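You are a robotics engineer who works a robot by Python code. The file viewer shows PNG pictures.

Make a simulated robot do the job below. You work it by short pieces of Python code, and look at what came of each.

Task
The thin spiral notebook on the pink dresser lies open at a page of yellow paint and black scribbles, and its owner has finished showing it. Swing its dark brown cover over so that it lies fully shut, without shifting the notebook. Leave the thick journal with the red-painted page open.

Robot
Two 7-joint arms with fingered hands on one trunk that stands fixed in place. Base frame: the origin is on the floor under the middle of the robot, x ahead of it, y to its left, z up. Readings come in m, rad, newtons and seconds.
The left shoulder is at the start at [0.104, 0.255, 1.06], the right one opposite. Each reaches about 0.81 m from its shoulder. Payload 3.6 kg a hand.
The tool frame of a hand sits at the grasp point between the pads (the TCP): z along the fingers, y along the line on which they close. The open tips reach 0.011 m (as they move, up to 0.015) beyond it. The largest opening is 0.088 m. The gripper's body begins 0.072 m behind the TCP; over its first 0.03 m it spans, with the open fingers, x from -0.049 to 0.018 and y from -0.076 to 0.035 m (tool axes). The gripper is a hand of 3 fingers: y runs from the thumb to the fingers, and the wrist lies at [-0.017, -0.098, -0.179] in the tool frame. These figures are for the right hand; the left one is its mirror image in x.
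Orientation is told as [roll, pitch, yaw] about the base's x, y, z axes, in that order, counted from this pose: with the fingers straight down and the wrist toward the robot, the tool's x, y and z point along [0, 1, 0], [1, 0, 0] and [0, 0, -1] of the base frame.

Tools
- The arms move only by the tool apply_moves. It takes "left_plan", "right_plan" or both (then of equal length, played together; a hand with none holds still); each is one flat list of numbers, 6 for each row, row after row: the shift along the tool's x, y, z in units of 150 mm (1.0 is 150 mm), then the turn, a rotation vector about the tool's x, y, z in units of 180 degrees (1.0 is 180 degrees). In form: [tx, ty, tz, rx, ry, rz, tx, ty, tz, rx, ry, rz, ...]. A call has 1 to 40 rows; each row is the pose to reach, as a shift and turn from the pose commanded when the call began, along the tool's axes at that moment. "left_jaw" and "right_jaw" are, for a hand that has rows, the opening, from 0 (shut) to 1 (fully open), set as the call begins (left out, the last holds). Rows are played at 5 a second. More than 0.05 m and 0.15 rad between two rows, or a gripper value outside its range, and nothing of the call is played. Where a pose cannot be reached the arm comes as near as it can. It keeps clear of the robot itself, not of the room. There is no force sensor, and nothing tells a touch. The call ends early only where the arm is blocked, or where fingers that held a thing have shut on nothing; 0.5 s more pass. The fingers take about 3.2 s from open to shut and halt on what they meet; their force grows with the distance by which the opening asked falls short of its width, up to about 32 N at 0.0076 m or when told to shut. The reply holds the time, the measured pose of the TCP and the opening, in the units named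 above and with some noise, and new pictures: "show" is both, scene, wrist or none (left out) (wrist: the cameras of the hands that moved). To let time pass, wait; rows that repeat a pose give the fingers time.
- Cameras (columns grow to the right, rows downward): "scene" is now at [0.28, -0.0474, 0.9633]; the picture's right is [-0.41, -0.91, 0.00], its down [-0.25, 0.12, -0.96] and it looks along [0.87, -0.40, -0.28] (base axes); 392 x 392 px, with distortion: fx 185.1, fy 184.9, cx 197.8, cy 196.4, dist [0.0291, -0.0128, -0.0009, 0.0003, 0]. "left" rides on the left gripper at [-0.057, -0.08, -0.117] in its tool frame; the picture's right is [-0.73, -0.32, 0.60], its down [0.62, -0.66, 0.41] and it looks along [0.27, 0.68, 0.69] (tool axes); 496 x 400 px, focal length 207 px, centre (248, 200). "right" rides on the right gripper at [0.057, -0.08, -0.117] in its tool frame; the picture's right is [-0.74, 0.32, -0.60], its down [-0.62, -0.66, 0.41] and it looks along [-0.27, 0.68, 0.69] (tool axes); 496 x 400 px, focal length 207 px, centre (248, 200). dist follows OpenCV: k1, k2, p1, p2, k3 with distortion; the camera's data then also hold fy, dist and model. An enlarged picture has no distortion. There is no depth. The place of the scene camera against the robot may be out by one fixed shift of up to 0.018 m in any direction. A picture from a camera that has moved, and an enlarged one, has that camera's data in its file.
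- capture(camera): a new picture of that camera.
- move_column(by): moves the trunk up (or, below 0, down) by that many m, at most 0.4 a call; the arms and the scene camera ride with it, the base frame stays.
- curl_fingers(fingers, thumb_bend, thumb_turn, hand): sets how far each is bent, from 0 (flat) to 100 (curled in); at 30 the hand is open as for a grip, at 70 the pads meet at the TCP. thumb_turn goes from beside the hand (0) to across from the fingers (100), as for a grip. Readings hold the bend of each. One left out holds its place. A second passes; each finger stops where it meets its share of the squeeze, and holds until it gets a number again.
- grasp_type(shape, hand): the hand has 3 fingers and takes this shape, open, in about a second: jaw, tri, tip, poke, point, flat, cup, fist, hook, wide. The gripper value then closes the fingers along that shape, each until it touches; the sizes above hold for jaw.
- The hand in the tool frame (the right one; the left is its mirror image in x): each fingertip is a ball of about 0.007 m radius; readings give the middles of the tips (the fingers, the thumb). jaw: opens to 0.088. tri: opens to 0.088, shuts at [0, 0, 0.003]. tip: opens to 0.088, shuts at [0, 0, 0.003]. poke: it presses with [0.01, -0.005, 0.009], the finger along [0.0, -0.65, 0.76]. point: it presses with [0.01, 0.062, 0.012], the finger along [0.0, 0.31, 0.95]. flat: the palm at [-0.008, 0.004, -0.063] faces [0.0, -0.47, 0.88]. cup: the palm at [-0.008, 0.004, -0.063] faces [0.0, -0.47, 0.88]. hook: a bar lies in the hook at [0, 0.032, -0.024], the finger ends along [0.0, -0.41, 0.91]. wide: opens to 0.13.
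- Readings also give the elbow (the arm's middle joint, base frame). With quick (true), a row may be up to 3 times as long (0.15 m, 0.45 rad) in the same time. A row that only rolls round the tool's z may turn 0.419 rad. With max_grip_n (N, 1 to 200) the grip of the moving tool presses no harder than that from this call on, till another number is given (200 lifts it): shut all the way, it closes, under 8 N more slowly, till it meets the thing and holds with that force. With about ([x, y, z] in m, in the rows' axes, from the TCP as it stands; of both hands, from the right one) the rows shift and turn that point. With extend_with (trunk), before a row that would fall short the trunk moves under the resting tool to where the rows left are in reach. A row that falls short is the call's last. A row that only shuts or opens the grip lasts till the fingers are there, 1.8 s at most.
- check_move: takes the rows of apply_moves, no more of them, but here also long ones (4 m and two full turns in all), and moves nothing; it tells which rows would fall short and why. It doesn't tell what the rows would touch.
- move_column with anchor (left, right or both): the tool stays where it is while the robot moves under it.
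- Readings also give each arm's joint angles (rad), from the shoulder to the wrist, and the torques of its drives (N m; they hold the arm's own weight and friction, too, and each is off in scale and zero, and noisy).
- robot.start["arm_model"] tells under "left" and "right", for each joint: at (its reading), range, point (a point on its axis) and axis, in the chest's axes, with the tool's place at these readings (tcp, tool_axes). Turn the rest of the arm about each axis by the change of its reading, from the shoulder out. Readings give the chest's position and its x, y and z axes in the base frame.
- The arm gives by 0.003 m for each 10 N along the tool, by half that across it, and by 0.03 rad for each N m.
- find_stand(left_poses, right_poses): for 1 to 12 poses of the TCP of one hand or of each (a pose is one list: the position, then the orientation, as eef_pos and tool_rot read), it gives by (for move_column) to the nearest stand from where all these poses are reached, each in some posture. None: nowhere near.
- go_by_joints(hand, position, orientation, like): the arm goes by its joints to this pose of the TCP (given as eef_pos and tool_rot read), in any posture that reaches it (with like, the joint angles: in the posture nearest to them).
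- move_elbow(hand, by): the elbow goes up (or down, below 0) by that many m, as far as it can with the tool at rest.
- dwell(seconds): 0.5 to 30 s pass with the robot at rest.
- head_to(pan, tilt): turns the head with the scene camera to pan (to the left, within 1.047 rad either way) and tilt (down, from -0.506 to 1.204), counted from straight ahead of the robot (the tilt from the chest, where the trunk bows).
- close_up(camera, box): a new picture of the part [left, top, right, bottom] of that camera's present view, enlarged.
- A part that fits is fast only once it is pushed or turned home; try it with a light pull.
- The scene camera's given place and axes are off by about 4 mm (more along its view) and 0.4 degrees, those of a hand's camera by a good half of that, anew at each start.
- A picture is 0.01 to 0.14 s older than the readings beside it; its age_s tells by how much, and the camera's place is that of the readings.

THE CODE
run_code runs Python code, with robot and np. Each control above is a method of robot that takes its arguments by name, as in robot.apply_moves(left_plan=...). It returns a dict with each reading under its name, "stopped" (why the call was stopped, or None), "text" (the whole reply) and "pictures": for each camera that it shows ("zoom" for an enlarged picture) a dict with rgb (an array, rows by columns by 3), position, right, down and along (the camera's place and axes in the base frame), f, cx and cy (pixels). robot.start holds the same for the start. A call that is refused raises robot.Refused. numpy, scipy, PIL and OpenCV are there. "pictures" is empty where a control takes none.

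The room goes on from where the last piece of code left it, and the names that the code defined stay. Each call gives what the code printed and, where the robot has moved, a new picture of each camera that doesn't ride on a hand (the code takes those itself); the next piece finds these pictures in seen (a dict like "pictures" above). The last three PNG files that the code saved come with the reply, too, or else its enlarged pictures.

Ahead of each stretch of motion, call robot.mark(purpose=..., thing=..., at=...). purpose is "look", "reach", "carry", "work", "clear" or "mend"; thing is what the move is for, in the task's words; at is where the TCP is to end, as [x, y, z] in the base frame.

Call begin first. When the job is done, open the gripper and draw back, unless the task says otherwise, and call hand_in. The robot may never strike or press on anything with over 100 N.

Request:
begin()

```text
The code runs in /workdir/runs/start0.
t: 0.0
left_eef_pos: [0.529, 0.0696, 1.1708]
left_tool_rot: [0.003, 0.002, 0.0]
left_grip_width: 0.0877
left_shape: jaw
left_bend: [30.0, 30.0, 97.0]
left_fingertips: [[-0.0104, 0.0508, 0.0029], [0.0101, 0.0509, 0.0032], [-0.0001, -0.0511, 0.0009]]
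left_joint angles: [2.131, 0.276, -1.018, 1.571, 1.243, -2.016, 1.136]
left_joint torques: [13.43, 0.84, 5.77, -1.04, -0.43, 0.35, 0.24]
left_elbow: [0.3884, 0.3171, 1.1771]
right_eef_pos: [0.362, -0.3752, 1.0881]
right_tool_rot: [0.0, 0.004, 0.0]
right_grip_width: 0.0874
right_shape: jaw
right_bend: [30.0, 30.0, 97.0]
right_fingertips: [[0.0097, 0.0518, 0.0025], [-0.0102, 0.0509, 0.0026], [0.0002, -0.0507, 0.0007]]
right_joint angles: [0.389, 1.58, 0.759, 2.321, 1.77, -1.77, 0.775]
right_joint torques: [3.62, 9.89, 2.6, -3.2, -0.14, 0.32, -0.1]
right_elbow: [0.119, -0.5654, 1.0842]
trunk travel left (down, up): [-0.206, 0.551]
chest position: [0.088, -0.0007, 1.0633]
chest axes: [[0.9752, 0.0, -0.2213], [0.0002, 1.0, 0.001], [0.2213, -0.001, 0.9752]]
head pan, tilt: [-0.428, 0.279]
at 0 s; pictures: scene
```

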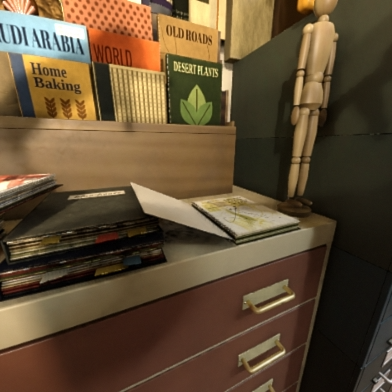

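```python
from PIL import Image
import json
print(robot.start.keys())
print(robot.start['arm_model'])
s=robot.start['pictures']['scene']
print({k:v for k,v in s.items() if k!='rgb'})
def save(p,name,scale=1):
    im=Image.fromarray(np.asarray(p['rgb']).astype(np.uint8))
    if scale!=1: im=im.resize((int(im.width*scale),int(im.height*scale)),Image.LANCZOS)
    im.save(name)
z=robot.close_up(camera='scene',box=[120,130,330,300])
print({k:v for k,v in z['pictures']['zoom'].items() if k!='rgb'}, z['pictures']['zoom']['rgb'].shape)
Z0=z['pictures']['zoom']
save(Z0,'z0.png')
L0=robot.capture(camera='left')['pictures']['left']; save(L0,'l0.png',2)
R0=robot.capture(camera='right')['pictures']['right']; save(R0,'r0.png',2)
```

```text
dict_keys(['stopped', 'text', 't', 'left_eef_pos', 'left_tool_rot', 'left_grip_width', 'left_shape', 'left_bend', 'left_fingertips', 'left_joint angles', 'left_joint torques', 'left_elbow', 'right_eef_pos', 'right_tool_rot', 'right_grip_width', 'right_shape', 'right_bend', 'right_fingertips', 'right_joint angles', 'right_joint torques', 'right_elbow', 'trunk travel left (down, up)', 'chest position', 'chest axes', 'head pan, tilt', 'pictures', 'arm_model'])
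{'left': {'at': [2.13052, 0.27559, -1.0184, 1.57115, 1.24198, -2.01568, 1.13691], 'range': [[-1.15192, 2.96706], [-0.40143, 2.56563], [-2.56563, 2.56563], [0.03491, 2.51327], [-2.86234, 2.86234], [-2.00713, 2.00713], [-3.00197, 3.00197]], 'point': [[0.0161, 0.1877, 0.0001], [0.0161, 0.2557, 0.0], [0.0923, 0.2812, 0.0481], [0.2675, 0.3168, 0.1768], [0.2834, 0.2493, 0.2442], [0.2668, 0.089, 0.3554], [0.3089, 0.089, 0.32]], 'axis': [[-0.0002, -1.0, 0.001], [-0.534, 0.001, 0.8455], [-0.8137, -0.2724, -0.5136], [0.5752, -0.5058, -0.6429], [0.0849, 0.8186, -0.568], [-0.5842, -0.4209, -0.6939], [-0.7651, 0.0004, 0.6439]], 'slides': [False, False, False, False, False, False, False], 'tcp': [0.4022, 0.0722, 0.2029], 'tool_axes': [[-0.0001, 1.0, -0.0007], [0.9747, 0.0002, 0.2235], [0.2235, -0.0007, -0.9747]]}, 'right': {'at': [0.38903, 1.57917, 0.75957, 2.32076, 1.77064, -1.76994, 0.77458], 'range': [[-1.15192, 2.96706], [-0.40143, 2.56563], [-2.56563, 2.56563], [0.03491, 2.51327], [-2.86234, 2.86234], [-2.00713, 2.00713], [-3.00197, 3.00197]], 'point': [[0.016, -0.1855, 0.0005], [0.016, -0.2535, 0.0006], [0.0157, -0.3471, 0.0014], [0.0268, -0.5653, 0.0299], [0.0624, -0.5233, 0.1093], [0.1212, -0.3888, 0.2391], [0.1632, -0.3889, 0.2037]], 'axis': [[-0.0002, -1.0, 0.001], [-0.9239, -0.0002, -0.3826], [-0.0034, -1.0, 0.0088], [-0.9136, 0.0067, 0.4065], [0.2998, 0.6864, 0.6625], [0.4505, -0.714, 0.536], [0.765, -0.0008, -0.644]], 'slides': [False, False, False, False, False, False, False], 'tcp': [0.2565, -0.3723, 0.0865], 'tool_axes': [[-0.0001, 1.0, -0.0013], [0.9747, 0.0004, 0.2234], [0.2234, -0.0013, -0.9747]]}}
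{'position': array([ 0.28  , -0.0474,  0.9633]), 'right': array([-4.142e-01, -9.102e-01,  5.000e-04]), 'down': array([-0.2548,  0.1154, -0.9601]), 'along': array([ 0.8738, -0.3978, -0.2798]), 'f': 185.1, 'cx': 197.8, 'cy': 196.4, 'fy': 184.9, 'dist': array([ 0.0291, -0.0128, -0.0009,  0.0003,  0.    ]), 'model': 'radial', 'age_s': 0.121}
{'position': array([ 0.28  , -0.0474,  0.9633]), 'right': array([-4.142e-01, -9.102e-01,  5.000e-04]), 'down': array([-0.2548,  0.1154, -0.9601]), 'along': array([ 0.8738, -0.3978, -0.2798]), 'f': 348.5, 'cx': 145.9, 'cy': 161.2, 'age_s': 0.121} (392, 392, 3)
at 0 s; pictures: z0.png, l0.png, r0.png
```

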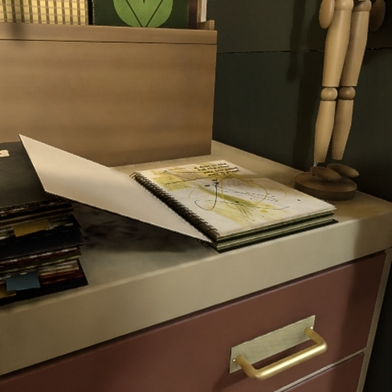

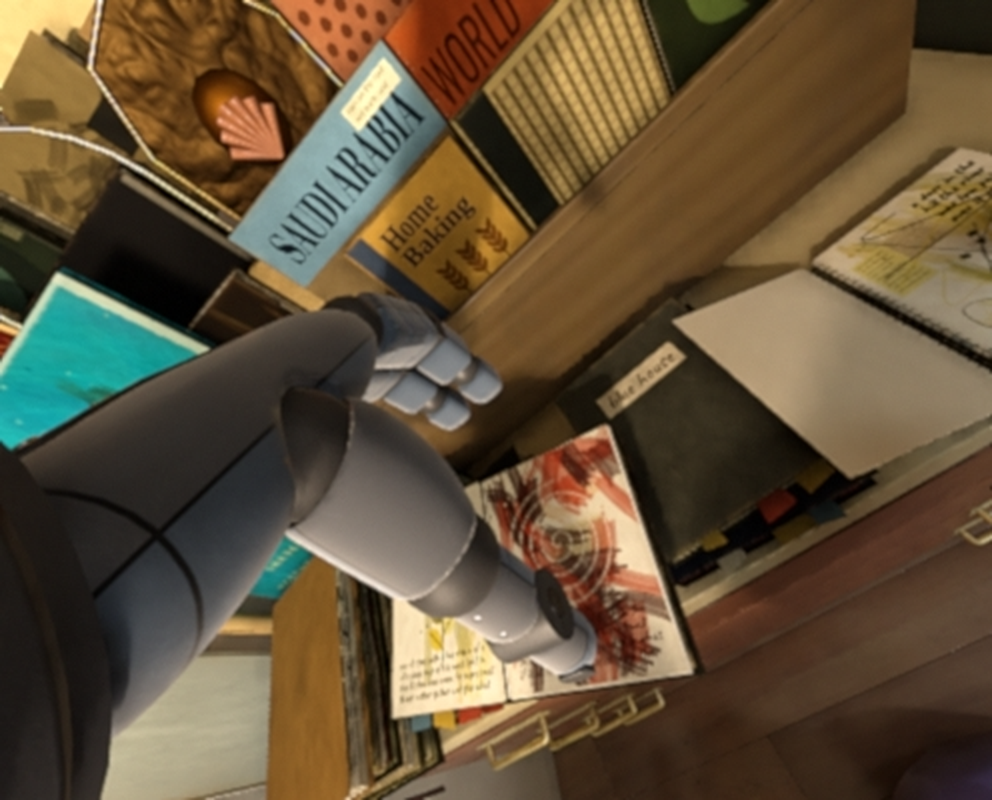

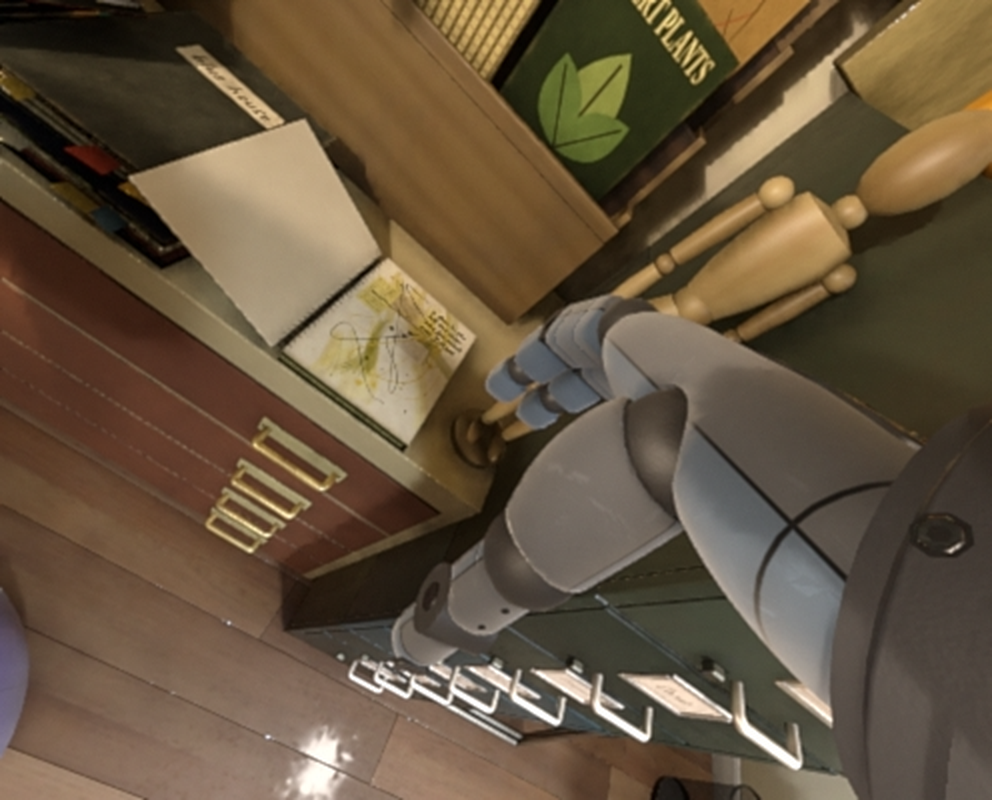

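```python
def cu(cam,box,name=None,scale=2):
    p=robot.close_up(camera=cam,box=box)['pictures']['zoom']
    if name: save(p,name,scale)
    print(cam,box,p['rgb'].shape,{k:v for k,v in p.items() if k!='rgb'})
    return p
ZS=cu('scene',[120,130,320,330],'zs.png',2.5)
ZR=cu('right',[50,40,260,240],'zr.png',2.5)
ZL=cu('left',[300,50,496,260],'zl.png',2.5)
```

```text
scene [120, 130, 320, 330] (392, 392, 3) {'position': array([ 0.28  , -0.0474,  0.9633]), 'right': array([-4.142e-01, -9.102e-01,  5.000e-04]), 'down': array([-0.2548,  0.1154, -0.9601]), 'along': array([ 0.8738, -0.3978, -0.2798]), 'f': 365.4, 'cx': 152.9, 'cy': 130.5, 'age_s': 0.121}
right [50, 40, 260, 240] (400, 496, 3) {'position': array([ 0.2802, -0.3171,  1.2043]), 'right': array([ 0.3189, -0.7351,  0.5983]), 'down': array([-0.6635, -0.6239, -0.413 ]), 'along': array([ 0.6769, -0.2653, -0.6867]), 'f': 414.4, 'cx': 434.0, 'cy': 320.0, 'age_s': 0.124}
left [300, 50, 496, 260] (400, 496, 3) {'position': array([0.4496, 0.0132, 1.2881]), 'right': array([-0.3203, -0.7331, -0.6   ]), 'down': array([-0.6643,  0.6253, -0.4095]), 'along': array([ 0.6753,  0.2675, -0.6873]), 'f': 394.7, 'cx': 23.6, 'cy': 285.7, 'age_s': 0.103}
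at 0 s; pictures: zs.png, zr.png, zl.png
```

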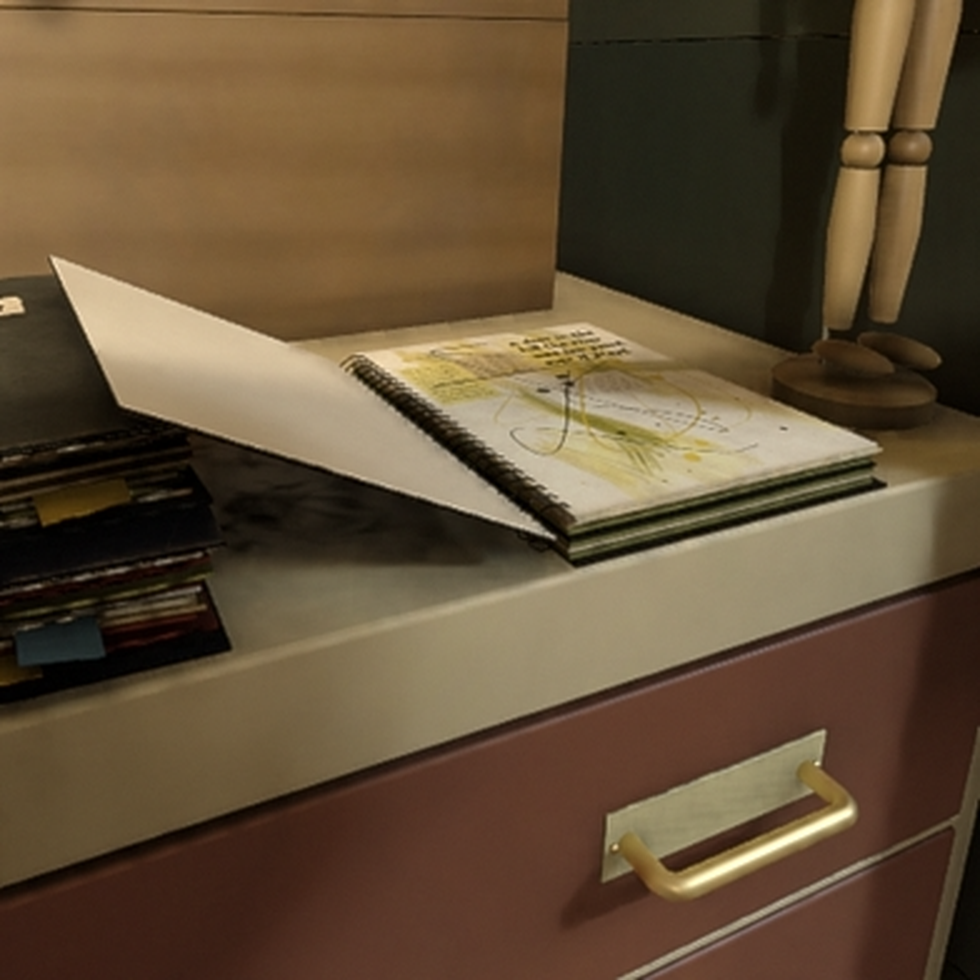

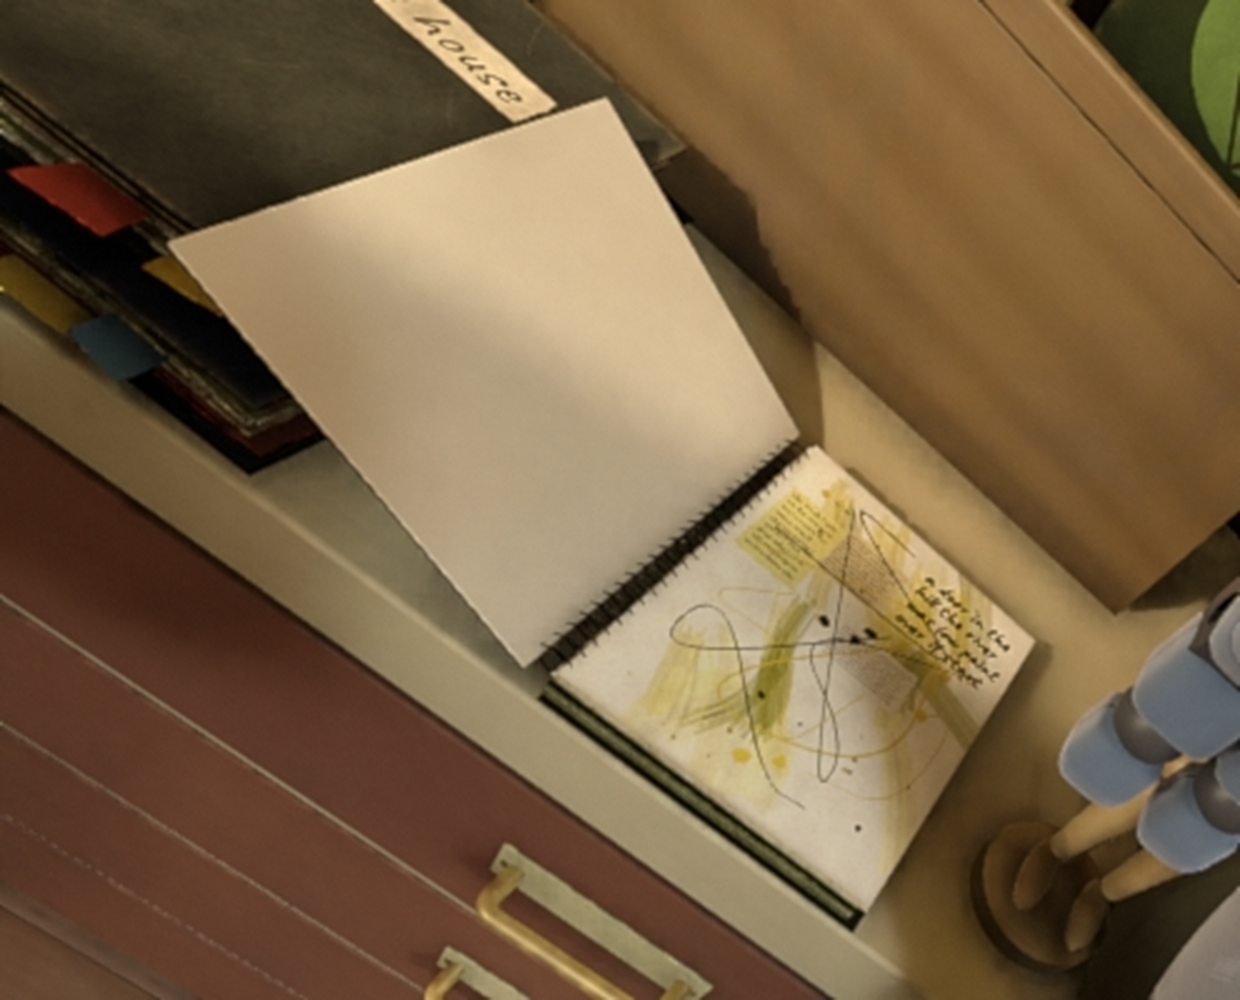

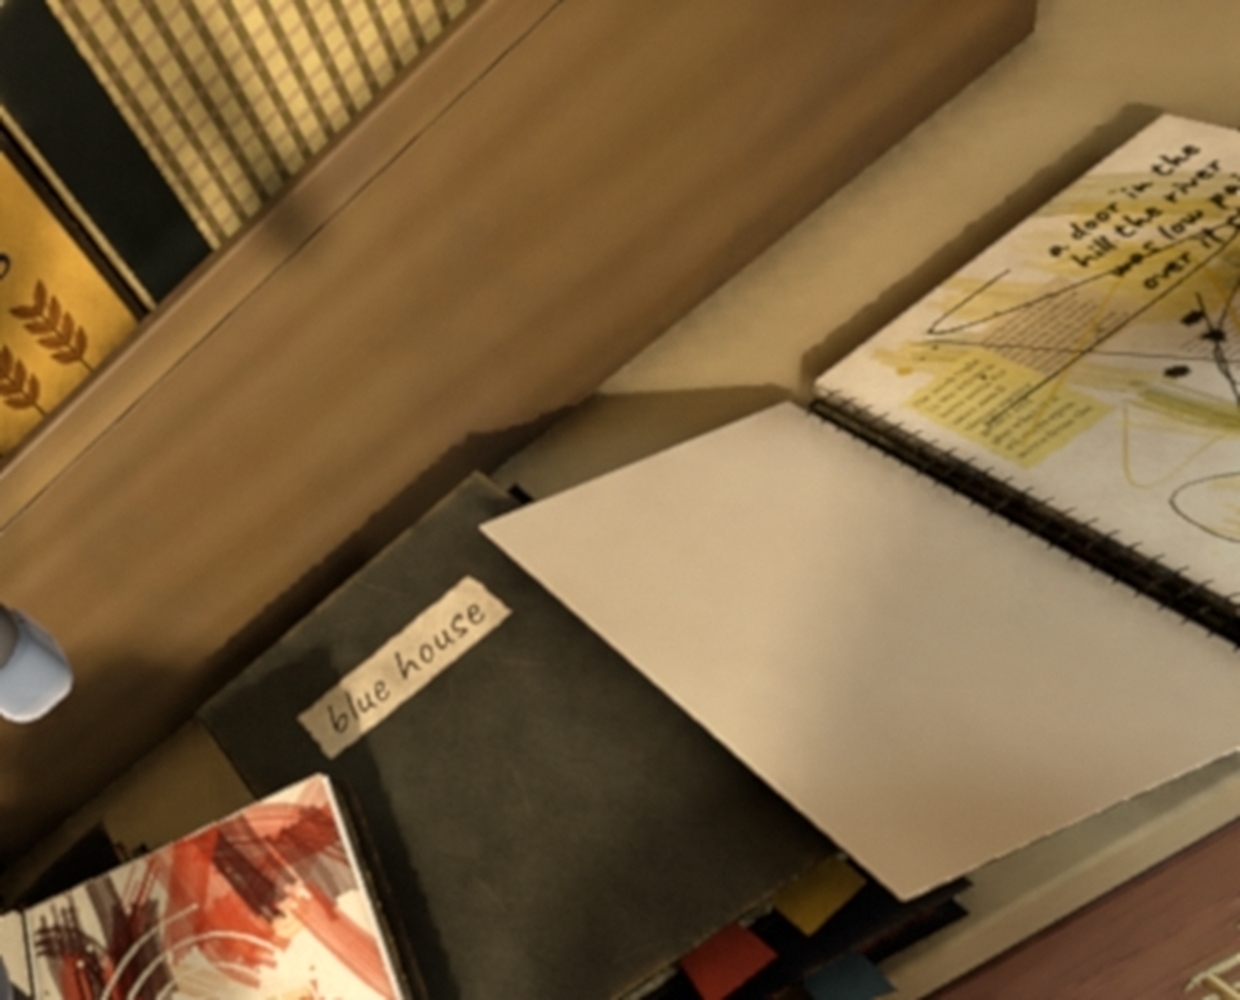

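```python
def ray(p,u,v,sc=1):
    u=(u+0.5)/sc-0.5; v=(v+0.5)/sc-0.5
    d=p['along']+p['right']*(u-p['cx'])/p['f']+p['down']*(v-p['cy'])/p.get('fy',p['f'])
    return np.array(p['position']),d/np.linalg.norm(d)
def tri(rs):
    A=np.zeros((3,3));b=np.zeros(3)
    for o,d in rs:
        M=np.eye(3)-np.outer(d,d);A+=M;b+=M@o
    x=np.linalg.solve(A,b)
    return x,[ (np.eye(3)-np.outer(d,d))@(x-o) for o,d in rs]
def onz(r,z):
    o,d=r; return o+d*(z-o[2])/d[2]
def proj(p,x,sc=1):
    d=np.asarray(x)-p['position']; w=d@p['along']
    return (np.array([p['cx']+p['f']*(d@p['right'])/w,p['cy']+p.get('fy',p['f'])*(d@p['down'])/w])+0.5)*sc-0.5
np.set_printoptions(precision=4,suppress=True,linewidth=160)
pts={
'cov_near':dict(S=(120,405),R=(169,243),L=(903,900)),
'cov_far':dict(S=(51,256),R=(607,98),L=(479,526)),
'cov_hinge_far':dict(R=(799,436),L=(788,402)),
'cov_hinge_near':dict(S=(553,541),R=(525,666)),
'page_far_l':dict(R=(815,446),L=(815,384),S=(358,353)),
'page_far_r':dict(R=(1035,641),L=(1165,114),S=(591,320)),
'page_near_l':dict(R=(553,677),S=(577,524)),
'page_near_r':dict(R=(863,913),S=(881,447)),
'back_near_l':dict(R=(541,698),S=(577,567)),
'back_near_r':dict(R=(853,930),S=(886,485)),
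'j_bot_near_r':dict(R=(251,473),S=(232,650)),
'j_top_far_r':dict(R=(685,148),L=(477,472)),
'label':dict(R=(556,104),L=(470,576),S=(20,296)),
'shelf_bot_r':dict(R=(1117,614),S=(553,307),L=(1036,30)),
'dot':dict(R=(824,621),L=(1177,371),S=(543,390)),
'plate':dict(R=(505,843),S=(608,814)),
'plate2':dict(R=(712,988),S=(826,729)),
}
C=dict(S=ZS,R=ZR,L=ZL)
for k,v in pts.items():
    x,e=tri([ray(C[c],*uv,2.5) for c,uv in v.items()])
    s=''
    if 'R' in v and 'L' in v:
        x2,e2=tri([ray(C[c],*v[c],2.5) for c in 'RL']); s=f'RL {x2} {np.linalg.norm(e2[0]):.4f}'
        if 'S' in v:
            o,d=ray(ZS,*v['S'],2.5); s+=f' Sres {(np.eye(3)-np.outer(d,d))@(x2-o)}'
    print(k,x,np.linalg.norm(e,axis=1),s)
```

```text
cov_near [ 0.5385 -0.073   0.8662] [0.0079 0.0027 0.0068] RL [ 0.5417 -0.0674  0.8598] 0.0009 Sres [-0.0004  0.014  -0.0058]
cov_far [ 0.7699 -0.0731  0.8667] [0.01   0.0048 0.0077] RL [ 0.7771 -0.0665  0.8603] 0.0023 Sres [ 0.0002  0.017  -0.0053]
cov_hinge_far [ 0.7757 -0.2236  0.7816] [0.0028 0.0028] RL [ 0.7757 -0.2236  0.7816] 0.0028
cov_hinge_near [ 0.5296 -0.2275  0.7954] [0.0029 0.0029] 
page_far_l [ 0.7623 -0.2387  0.7951] [0.0044 0.0086 0.0109] RL [ 0.7709 -0.2345  0.7876] 0.0024 Sres [ 0.0053  0.0173 -0.0058]
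page_far_r [ 0.7603 -0.4049  0.7971] [0.0048 0.0095 0.0119] RL [ 0.7707 -0.4037  0.789 ] 0.0032 Sres [ 0.0102  0.0163 -0.0068]
page_near_l [ 0.5307 -0.2386  0.7994] [0.003 0.003] 
page_near_r [ 0.5289 -0.3997  0.8013] [0.0024 0.0024] 
back_near_l [ 0.5293 -0.2385  0.7824] [0.0034 0.0034] 
back_near_r [ 0.5281 -0.4039  0.7835] [0.0038 0.0038] 
j_bot_near_r [ 0.5331 -0.1067  0.7825] [0.0031 0.0031] 
j_top_far_r [ 0.8208 -0.0897  0.841 ] [0.0027 0.0027] RL [ 0.8208 -0.0897  0.841 ] 0.0027
label [ 0.7624 -0.0558  0.8492] [0.0048 0.0077 0.01  ] RL [ 0.7692 -0.049   0.8427] 0.0023 Sres [-0.0005  0.0171 -0.0049]
shelf_bot_r [ 0.8625 -0.4477  0.777 ] [0.0046 0.0108 0.008 ] RL [ 0.8717 -0.4464  0.7713] 0.0026 Sres [ 0.0091  0.0147 -0.0042]
dot [ 0.6626 -0.305   0.7954] [0.0038 0.0073 0.0087] RL [ 0.669  -0.3028  0.7891] 0.0027 Sres [ 0.0065  0.0127 -0.0054]
plate [ 0.52   -0.2557  0.6688] [0.0029 0.0029] 
plate2 [ 0.5198 -0.3799  0.6675] [0.003 0.003]
at 0 s; pictures: none, as the robot has not moved
```

```python
from scipy.optimize import least_squares
from scipy.spatial.transform import Rotation as Rot
def adj(p,x):
    q=dict(p); R=Rot.from_rotvec(x[3:6]).as_matrix()
    q['position']=p['position']+x[:3]
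    for k in('right','down','along'): q[k]=R@p[k]
    return q
names=list(pts)
X0=np.array([tri([ray(C[c],*uv,2.5) for c,uv in pts[k].items()])[0] for k in names])
def res(v):
    cams={c:adj(C[c],v[6*i:6*i+6]) for i,c in enumerate('SRL')}
    X=v[18:].reshape(-1,3); r=[]
    for k,x in zip(names,X):
        for c,uv in pts[k].items(): r+=list((proj(cams[c],x,2.5)-uv)/2.0)
    r+=list(v[0:3]/0.011)+list(v[3:6]/0.005)
    for i in(1,2): r+=list(v[6*i:6*i+3]/0.002)+list(v[6*i+3:6*i+6]/0.004)
    P=dict(zip(names,X))
    zz=[P[k][2] for k in('page_far_l','page_far_r','page_near_l','page_near_r','dot')]
    r+=list((np.array(zz)-np.mean(zz))/0.001)
    return np.array(r)
o=least_squares(res,np.r_[np.zeros(18),X0.ravel()],loss='soft_l1')
print(o.cost,o.x[:18].reshape(3,6))
CA={c:o.x[6*i:6*i+6] for i,c in enumerate('SRL')}
P=dict(zip(names,o.x[18:].reshape(-1,3)))
for k in P: print(k,P[k])
a=cu('scene',[205,205,265,265],'a.png',2.5)
b=cu('scene',[120,175,190,245],'b.png',2.5)
c=cu('right',[110,140,190,205],'c.png',2.2)
```

```text
11.001316086258546 [[ 0.0024  0.0119 -0.0038  0.0027  0.001   0.0089]
 [-0.0006 -0.      0.0029 -0.0004 -0.0008 -0.0019]
 [ 0.0005 -0.0002 -0.0024  0.0017  0.0017 -0.0001]]
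cov_near [ 0.5417 -0.0668  0.8622]
cov_far [ 0.7757 -0.0666  0.8621]
cov_hinge_far [ 0.7756 -0.2233  0.782 ]
cov_hinge_near [ 0.543  -0.2226  0.7814]
page_far_l [ 0.7709 -0.2344  0.7879]
page_far_r [ 0.7717 -0.4044  0.7879]
page_near_l [ 0.5437 -0.2341  0.7865]
page_near_r [ 0.5432 -0.4024  0.7875]
back_near_l [ 0.5428 -0.2342  0.7676]
back_near_r [ 0.5422 -0.4074  0.7684]
j_bot_near_r [ 0.5464 -0.0963  0.7679]
j_top_far_r [ 0.8195 -0.0897  0.8427]
label [ 0.7678 -0.0492  0.8445]
shelf_bot_r [ 0.8733 -0.4473  0.7691]
dot [ 0.67   -0.3027  0.788 ]
plate [ 0.5338 -0.2525  0.6479]
plate2 [ 0.5339 -0.3824  0.6467]
scene [205, 205, 265, 265] (392, 392, 3) {'position': array([ 0.28  , -0.0474,  0.9633]), 'right': array([-0.4142, -0.9102,  0.0005]), 'down': array([-0.2548,  0.1154, -0.9601]), 'along': array([ 0.8738, -0.3978, -0.2798]), 'f': 1212.5, 'cx': -46.8, 'cy': -56.6, 'age_s': 0.121}
scene [120, 175, 190, 245] (392, 392, 3) {'position': array([ 0.28  , -0.0474,  0.9633]), 'right': array([-0.4142, -0.9102,  0.0005]), 'down': array([-0.2548,  0.1154, -0.9601]), 'along': array([ 0.8738, -0.3978, -0.2798]), 'f': 1036.2, 'cx': 434.6, 'cy': 119.8, 'age_s': 0.121}
right [110, 140, 190, 205] (400, 496, 3) {'position': array([ 0.2802, -0.3171,  1.2043]), 'right': array([ 0.3189, -0.7351,  0.5983]), 'down': array([-0.6635, -0.6239, -0.413 ]), 'along': array([ 0.6769, -0.2653, -0.6867]), 'f': 1275.1, 'cx': 851.1, 'cy': 369.2, 'age_s': 0.124}
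at 0 s; pictures: a.png, b.png, c.png
```

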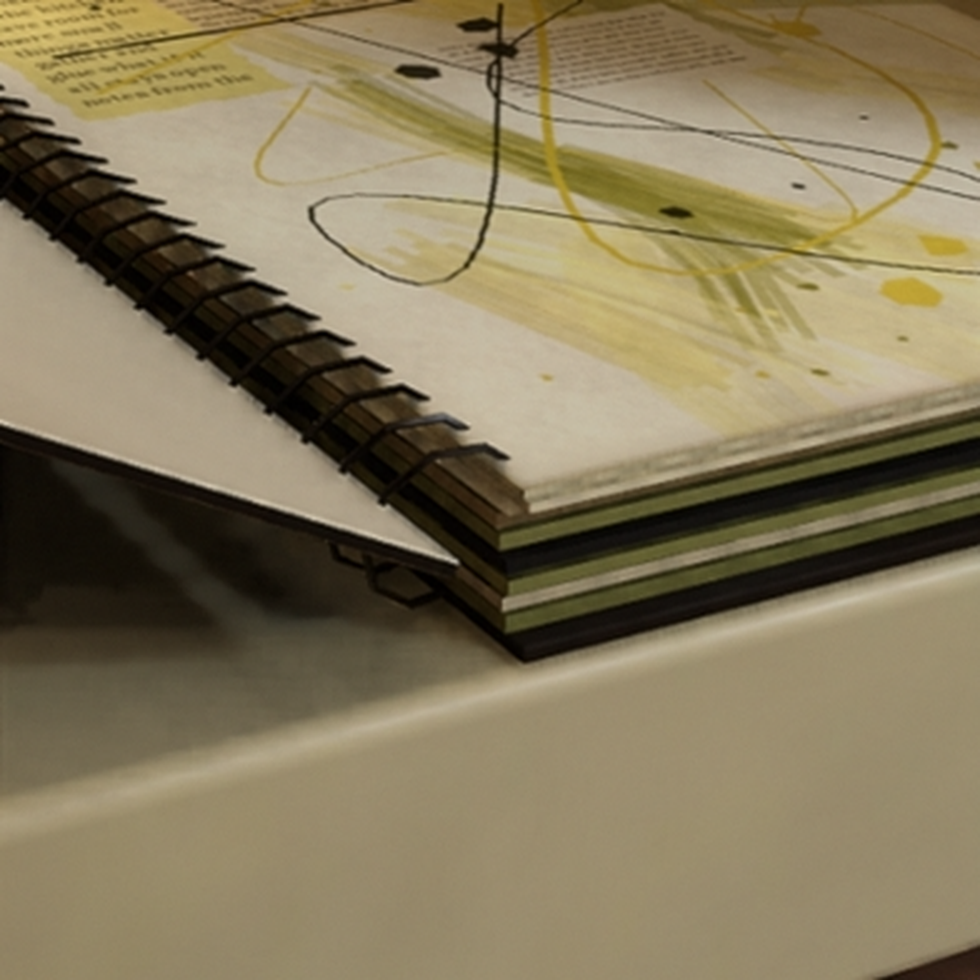

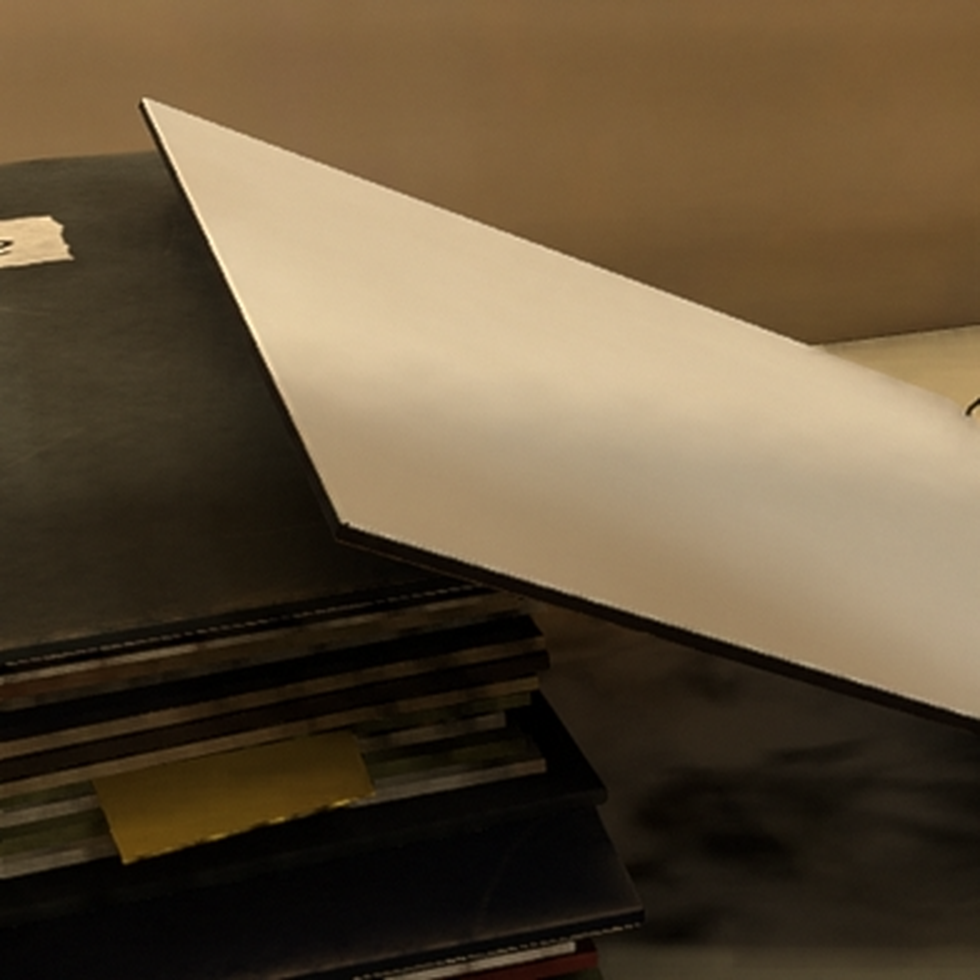

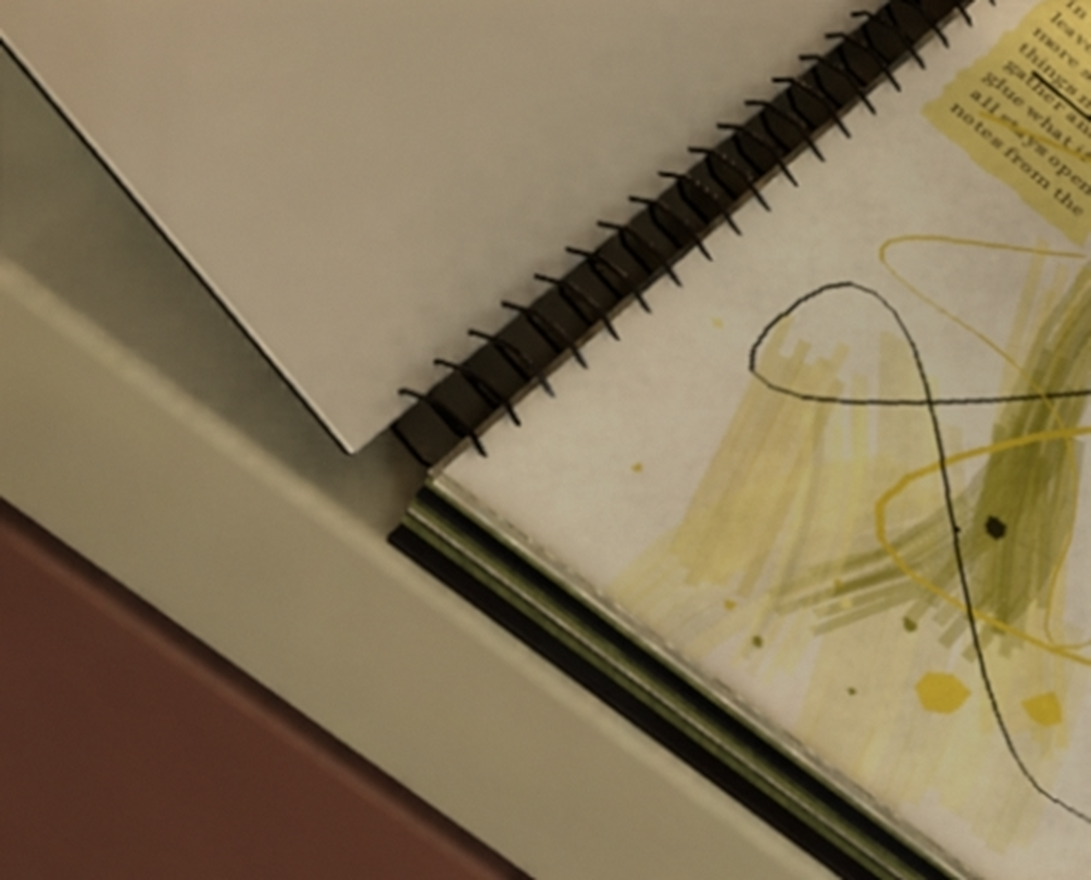

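```python
AM=robot.start['arm_model']['right']
st=robot.start
def fk(q,st=st,full=False):
    cp=np.array(st['chest position']);CR=np.array(st['chest axes']).T
    R=np.eye(3);t=np.zeros(3);pp=[]
    for i in range(7):
        a=np.array(AM['axis'][i]);p=np.array(AM['point'][i])
        pp.append(cp+CR@(R@p+t))
        Ri=Rot.from_rotvec(a/np.linalg.norm(a)*(q[i]-AM['at'][i])).as_matrix()
        t=R@(p-Ri@p)+t;R=R@Ri
    pos=cp+CR@(R@np.array(AM['tcp'])+t);RR=CR@R@np.array(AM['tool_axes']).T
    return (pos,RR,pp) if full else (pos,RR)
lo,hi=np.array(AM['range']).T
def ik(pos,R,q0,w=0.01):
    def f(q):
        p,RR=fk(q)
        return np.r_[(p-pos)*5,Rot.from_matrix(RR@R.T).as_rotvec(),w*(q-q0)]
    o=least_squares(f,np.clip(q0,lo+.031,hi-.031),bounds=(lo+.03,hi-.03))
    return o.x,np.linalg.norm(o.fun[:6])
R00=np.array([[0,1,0],[1,0,0],[0,0,-1.]]).T
def rpy2R(r): return Rot.from_euler('xyz',r).as_matrix()@R00
def R2rpy(R): return Rot.from_matrix(R@R00.T).as_euler('xyz')
q0=np.array(st['right_joint angles'])
print(fk(q0,full=True))
H=np.array([0,-0.229,0.784]);X=np.array([1.,0,0])
def uv(th):
    th=np.radians(th); return np.array([0,np.cos(th),np.sin(th)]),np.array([0,np.sin(th),-np.cos(th)])  # radial, outer normal
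def ori(ph,tilt,sgn=1,lean=0):
    u,n=uv(ph); y=sgn*n; z=X
    R=np.c_[np.cross(y,z),y,z]
    return Rot.from_rotvec([0,np.radians(lean),0]).as_matrix()@R@Rot.from_rotvec([np.radians(tilt),0,0]).as_matrix()
rng=np.random.default_rng(0)
for sgn in(1,-1):
  for tilt in(0,20):
    print('sgn',sgn,'tilt',tilt)
    p=H+X*0.56+uv(27)[0]*0.1;R=ori(35,tilt,sgn)
    print('turn',np.degrees(Rot.from_matrix(R@R00.T).magnitude()))
    q=q0.copy();p0=np.array(st['right_eef_pos']);rv=Rot.from_matrix(R@R00.T).as_rotvec()
    for s in np.linspace(0,1,15):
        q,e=ik(p0+(p-p0)*s,Rot.from_rotvec(rv*s).as_matrix()@R00,q)
    for s in np.linspace(0,1,13):
        th=27+s*145;p=H+X*0.56+uv(th)[0]*(0.1+0.05*s);R=ori(35+s*125,tilt,sgn)
        q,e=ik(p,R,q);pp=fk(q,full=True)[2]
        if round(s*12)%3==0: print(round(th),q.round(2),round(e,3),'elb',pp[3].round(2),'wr',pp[5].round(2))
```

```text
(array([ 0.3573, -0.3731,  1.0905]), array([[ 0.0005,  1.    ,  0.002 ],
       [ 1.    , -0.0006, -0.0014],
       [-0.0013,  0.002 , -1.    ]]), [array([ 0.1037, -0.1862,  1.0601]), array([ 0.1037, -0.2542,  1.0601]), array([ 0.1035, -0.3478,  1.0609]), array([ 0.1206, -0.566 ,  1.0862]), array([ 0.1729, -0.524 ,  1.1557]), array([ 0.2591, -0.3895,  1.2692]), array([ 0.2922, -0.3897,  1.2254])])
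sgn 1 tilt 0
turn 155.44682653335255
27 [-1.12  2.54  0.77  2.23 -0.02 -1.   -0.38] 0.023 elb [ 0.37 -0.42  1.1 ] wr [ 0.38 -0.19  0.92]
63 [-1.12  2.18  0.82  2.29 -0.48 -0.74  0.15] 0.0 elb [ 0.3  -0.5   1.09] wr [ 0.38 -0.26  0.94]
100 [-1.12  1.92  0.74  2.18 -1.29 -0.72  1.17] 0.0 elb [ 0.23 -0.54  1.07] wr [ 0.38 -0.35  0.91]
136 [-1.12  2.04  0.4   1.92 -1.52 -1.36  1.91] 0.0 elb [ 0.26 -0.53  1.07] wr [ 0.38 -0.41  0.83]
172 [-1.12  2.38 -0.    1.83 -1.06 -1.88  2.54] 0.285 elb [ 0.33 -0.47  1.08] wr [ 0.36 -0.44  0.8 ]
sgn 1 tilt 20
turn 151.47984411844274
27 [-1.12  2.54  0.7   2.27 -0.2  -1.22 -0.27] 0.249 elb [ 0.37 -0.42  1.1 ] wr [ 0.37 -0.2   0.91]
63 [-1.12  2.52  0.7   2.3  -0.37 -1.41  0.26] 0.0 elb [ 0.37 -0.42  1.1 ] wr [ 0.36 -0.2   0.91]
100 [-1.11  2.12  0.7   2.33 -0.71 -1.17  0.76] 0.0 elb [ 0.28 -0.51  1.08] wr [ 0.36 -0.28  0.92]
136 [-1.12  1.94  0.57  2.17 -1.08 -1.17  1.54] 0.0 elb [ 0.23 -0.54  1.07] wr [ 0.36 -0.36  0.87]
172 [-1.12  2.46  0.    1.92 -0.82 -1.81  2.55] 0.068 elb [ 0.35 -0.45  1.09] wr [ 0.36 -0.41  0.8 ]
sgn -1 tilt 0
turn 95.18799868740209
27 [-1.12  2.54  0.54  2.24 -0.48 -1.84  2.91] 0.681 elb [ 0.37 -0.42  1.1 ] wr [ 0.36 -0.23  0.88]
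63 [-1.12  2.54  0.85  2.29 -0.08 -1.98  2.97] 0.608 elb [ 0.37 -0.41  1.1 ] wr [ 0.37 -0.17  0.94]
100 [-1.12  2.08  1.19  2.39  0.28 -1.63  2.97] 0.755 elb [ 0.28 -0.51  1.09] wr [ 0.38 -0.25  1.03]
136 [-1.12  1.62  1.22  2.19  0.88 -0.86  2.97] 0.778 elb [ 0.15 -0.56  1.06] wr [ 0.39 -0.41  1.03]
172 [-1.12  1.68  0.81  1.86  1.5  -0.13  2.97] 0.608 elb [ 0.16 -0.56  1.05] wr [ 0.4  -0.49  0.91]
sgn -1 tilt 20
turn 77.25165020463893
27 [-1.12  2.54  0.57  2.25 -0.4  -1.67  2.93] 0.436 elb [ 0.37 -0.42  1.1 ] wr [ 0.36 -0.22  0.89]
63 [-1.12  2.42  0.85  2.36 -0.14 -1.74  2.97] 0.443 elb [ 0.35 -0.44  1.1 ] wr [ 0.36 -0.2   0.95]
100 [-1.12  1.88  1.14  2.42  0.21 -1.19  2.97] 0.625 elb [ 0.22 -0.54  1.08] wr [ 0.36 -0.3   1.02]
136 [ 0.13  0.4  -0.08  2.25 -0.33 -0.89  2.9 ] 0.0 elb [ 0.11 -0.37  0.77] wr [ 0.36 -0.29  0.89]
172 [ 0.03  0.28  0.14  2.07  0.13 -0.62  2.97] 0.0 elb [ 0.08 -0.35  0.76] wr [ 0.36 -0.35  0.83]
at 0 s; pictures: none, as the robot has not moved
```

```python
def rows(poses,p0,R0):
    out=[]
    for p,R in poses:
        out+=list(R0.T@(p-p0)/0.15)+list(Rot.from_matrix(R0.T@R).as_rotvec()/np.pi)
    return [float(v) for v in out]
p0=np.array(st['right_eef_pos']);R0m=rpy2R(st['right_tool_rot'])
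for sgn,t0,t1 in((-1,25,0),(-1,15,0),(-1,25,10),(1,0,25)):
    poses=[(H+X*0.49+uv(27)[0]*0.1,ori(40,t0,sgn))]
    for s in np.linspace(0,1,13):
        th=27+s*145;poses.append((H+X*0.56+uv(th)[0]*(0.1+0.04*s),ori(40+s*120,t0+(t1-t0)*s,sgn)))
    poses.append((poses[-1][0]-X*0.07,poses[-1][1]))
    r=robot.check_move(right_plan=rows(poses,p0,R0m))
    print(sgn,t0,t1,r['text'],[k for k in r])
S0=robot.capture(camera='scene')['pictures']['scene'];save(S0,'s0.png',2.5)
f=cu('right',[180,130,400,340],'f.png',2.2)
```

```text
-1 25 0 right hand would fall short: row 1, 2, 3, 4, 5, 6, 7, 8, 9, 10, 11, 12, 13, 14, 15 (row 1: joint 4 at its end (1 is at the shoulder); short by 0.32 m and 1.134 rad; another posture of the arm reaches the last pose; with extend_with the robot looks for a place from which the rows are in reach)
right fingertips at the last pose, as now bent (base frame): [[0.492, -0.393, 0.761], [0.492, -0.374, 0.754], [0.49, -0.348, 0.854]] ['stopped', 'text', 'right hand would fall short', 'right fingertips at the last pose, as now bent (base frame)', 'pictures']
-1 15 0 right hand would fall short: row 1, 2, 3, 4, 5, 6, 7, 8, 9, 10, 11, 12, 13, 14, 15 (row 1: joint 4 at its end (1 is at the shoulder); short by 0.324 m and 1.274 rad; another posture of the arm reaches the last pose; with extend_with the robot looks for a place from which the rows are in reach)
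right fingertips at the last pose, as now bent (base frame): [[0.492, -0.393, 0.761], [0.492, -0.374, 0.754], [0.49, -0.348, 0.854]] ['stopped', 'text', 'right hand would fall short', 'right fingertips at the last pose, as now bent (base frame)', 'pictures']
-1 25 10 right hand would fall short: row 1, 2, 3, 4, 5, 6, 7, 8, 9, 10, 11, 12, 13 (row 1: joint 4 at its end (1 is at the shoulder); short by 0.32 m and 1.134 rad; another posture of the arm reaches the last pose; with extend_with the robot looks for a place from which the rows are in reach)
right fingertips at the last pose, as now bent (base frame): [[0.501, -0.392, 0.762], [0.501, -0.374, 0.756], [0.481, -0.349, 0.853]] ['stopped', 'text', 'right hand would fall short', 'right fingertips at the last pose, as now bent (base frame)', 'pictures']
1 0 25 right hand would fall short: row 1, 2, 3, 4, 5, 6, 7, 8, 9, 10, 11, 12, 13, 14, 15 (row 1: joint 4 at its end (1 is at the shoulder); short by 0.315 m and 2.251 rad; another posture of the arm reaches the last pose; with extend_with the robot looks for a place from which the rows are in reach)
right fingertips at the last pose, as now bent (base frame): [[0.513, -0.341, 0.845], [0.513, -0.36, 0.851], [0.468, -0.382, 0.762]] ['stopped', 'text', 'right hand would fall short', 'right fingertips at the last pose, as now bent (base frame)', 'pictures']
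right [180, 130, 400, 340] (400, 496, 3) {'position': array([ 0.2802, -0.3171,  1.2043]), 'right': array([ 0.3189, -0.7351,  0.5983]), 'down': array([-0.6635, -0.6239, -0.413 ]), 'along': array([ 0.6769, -0.2653, -0.6867]), 'f': 394.7, 'cx': 168.0, 'cy': 133.3, 'age_s': 0.124}
at 0 s; pictures: scene, s0.png, f.png
```

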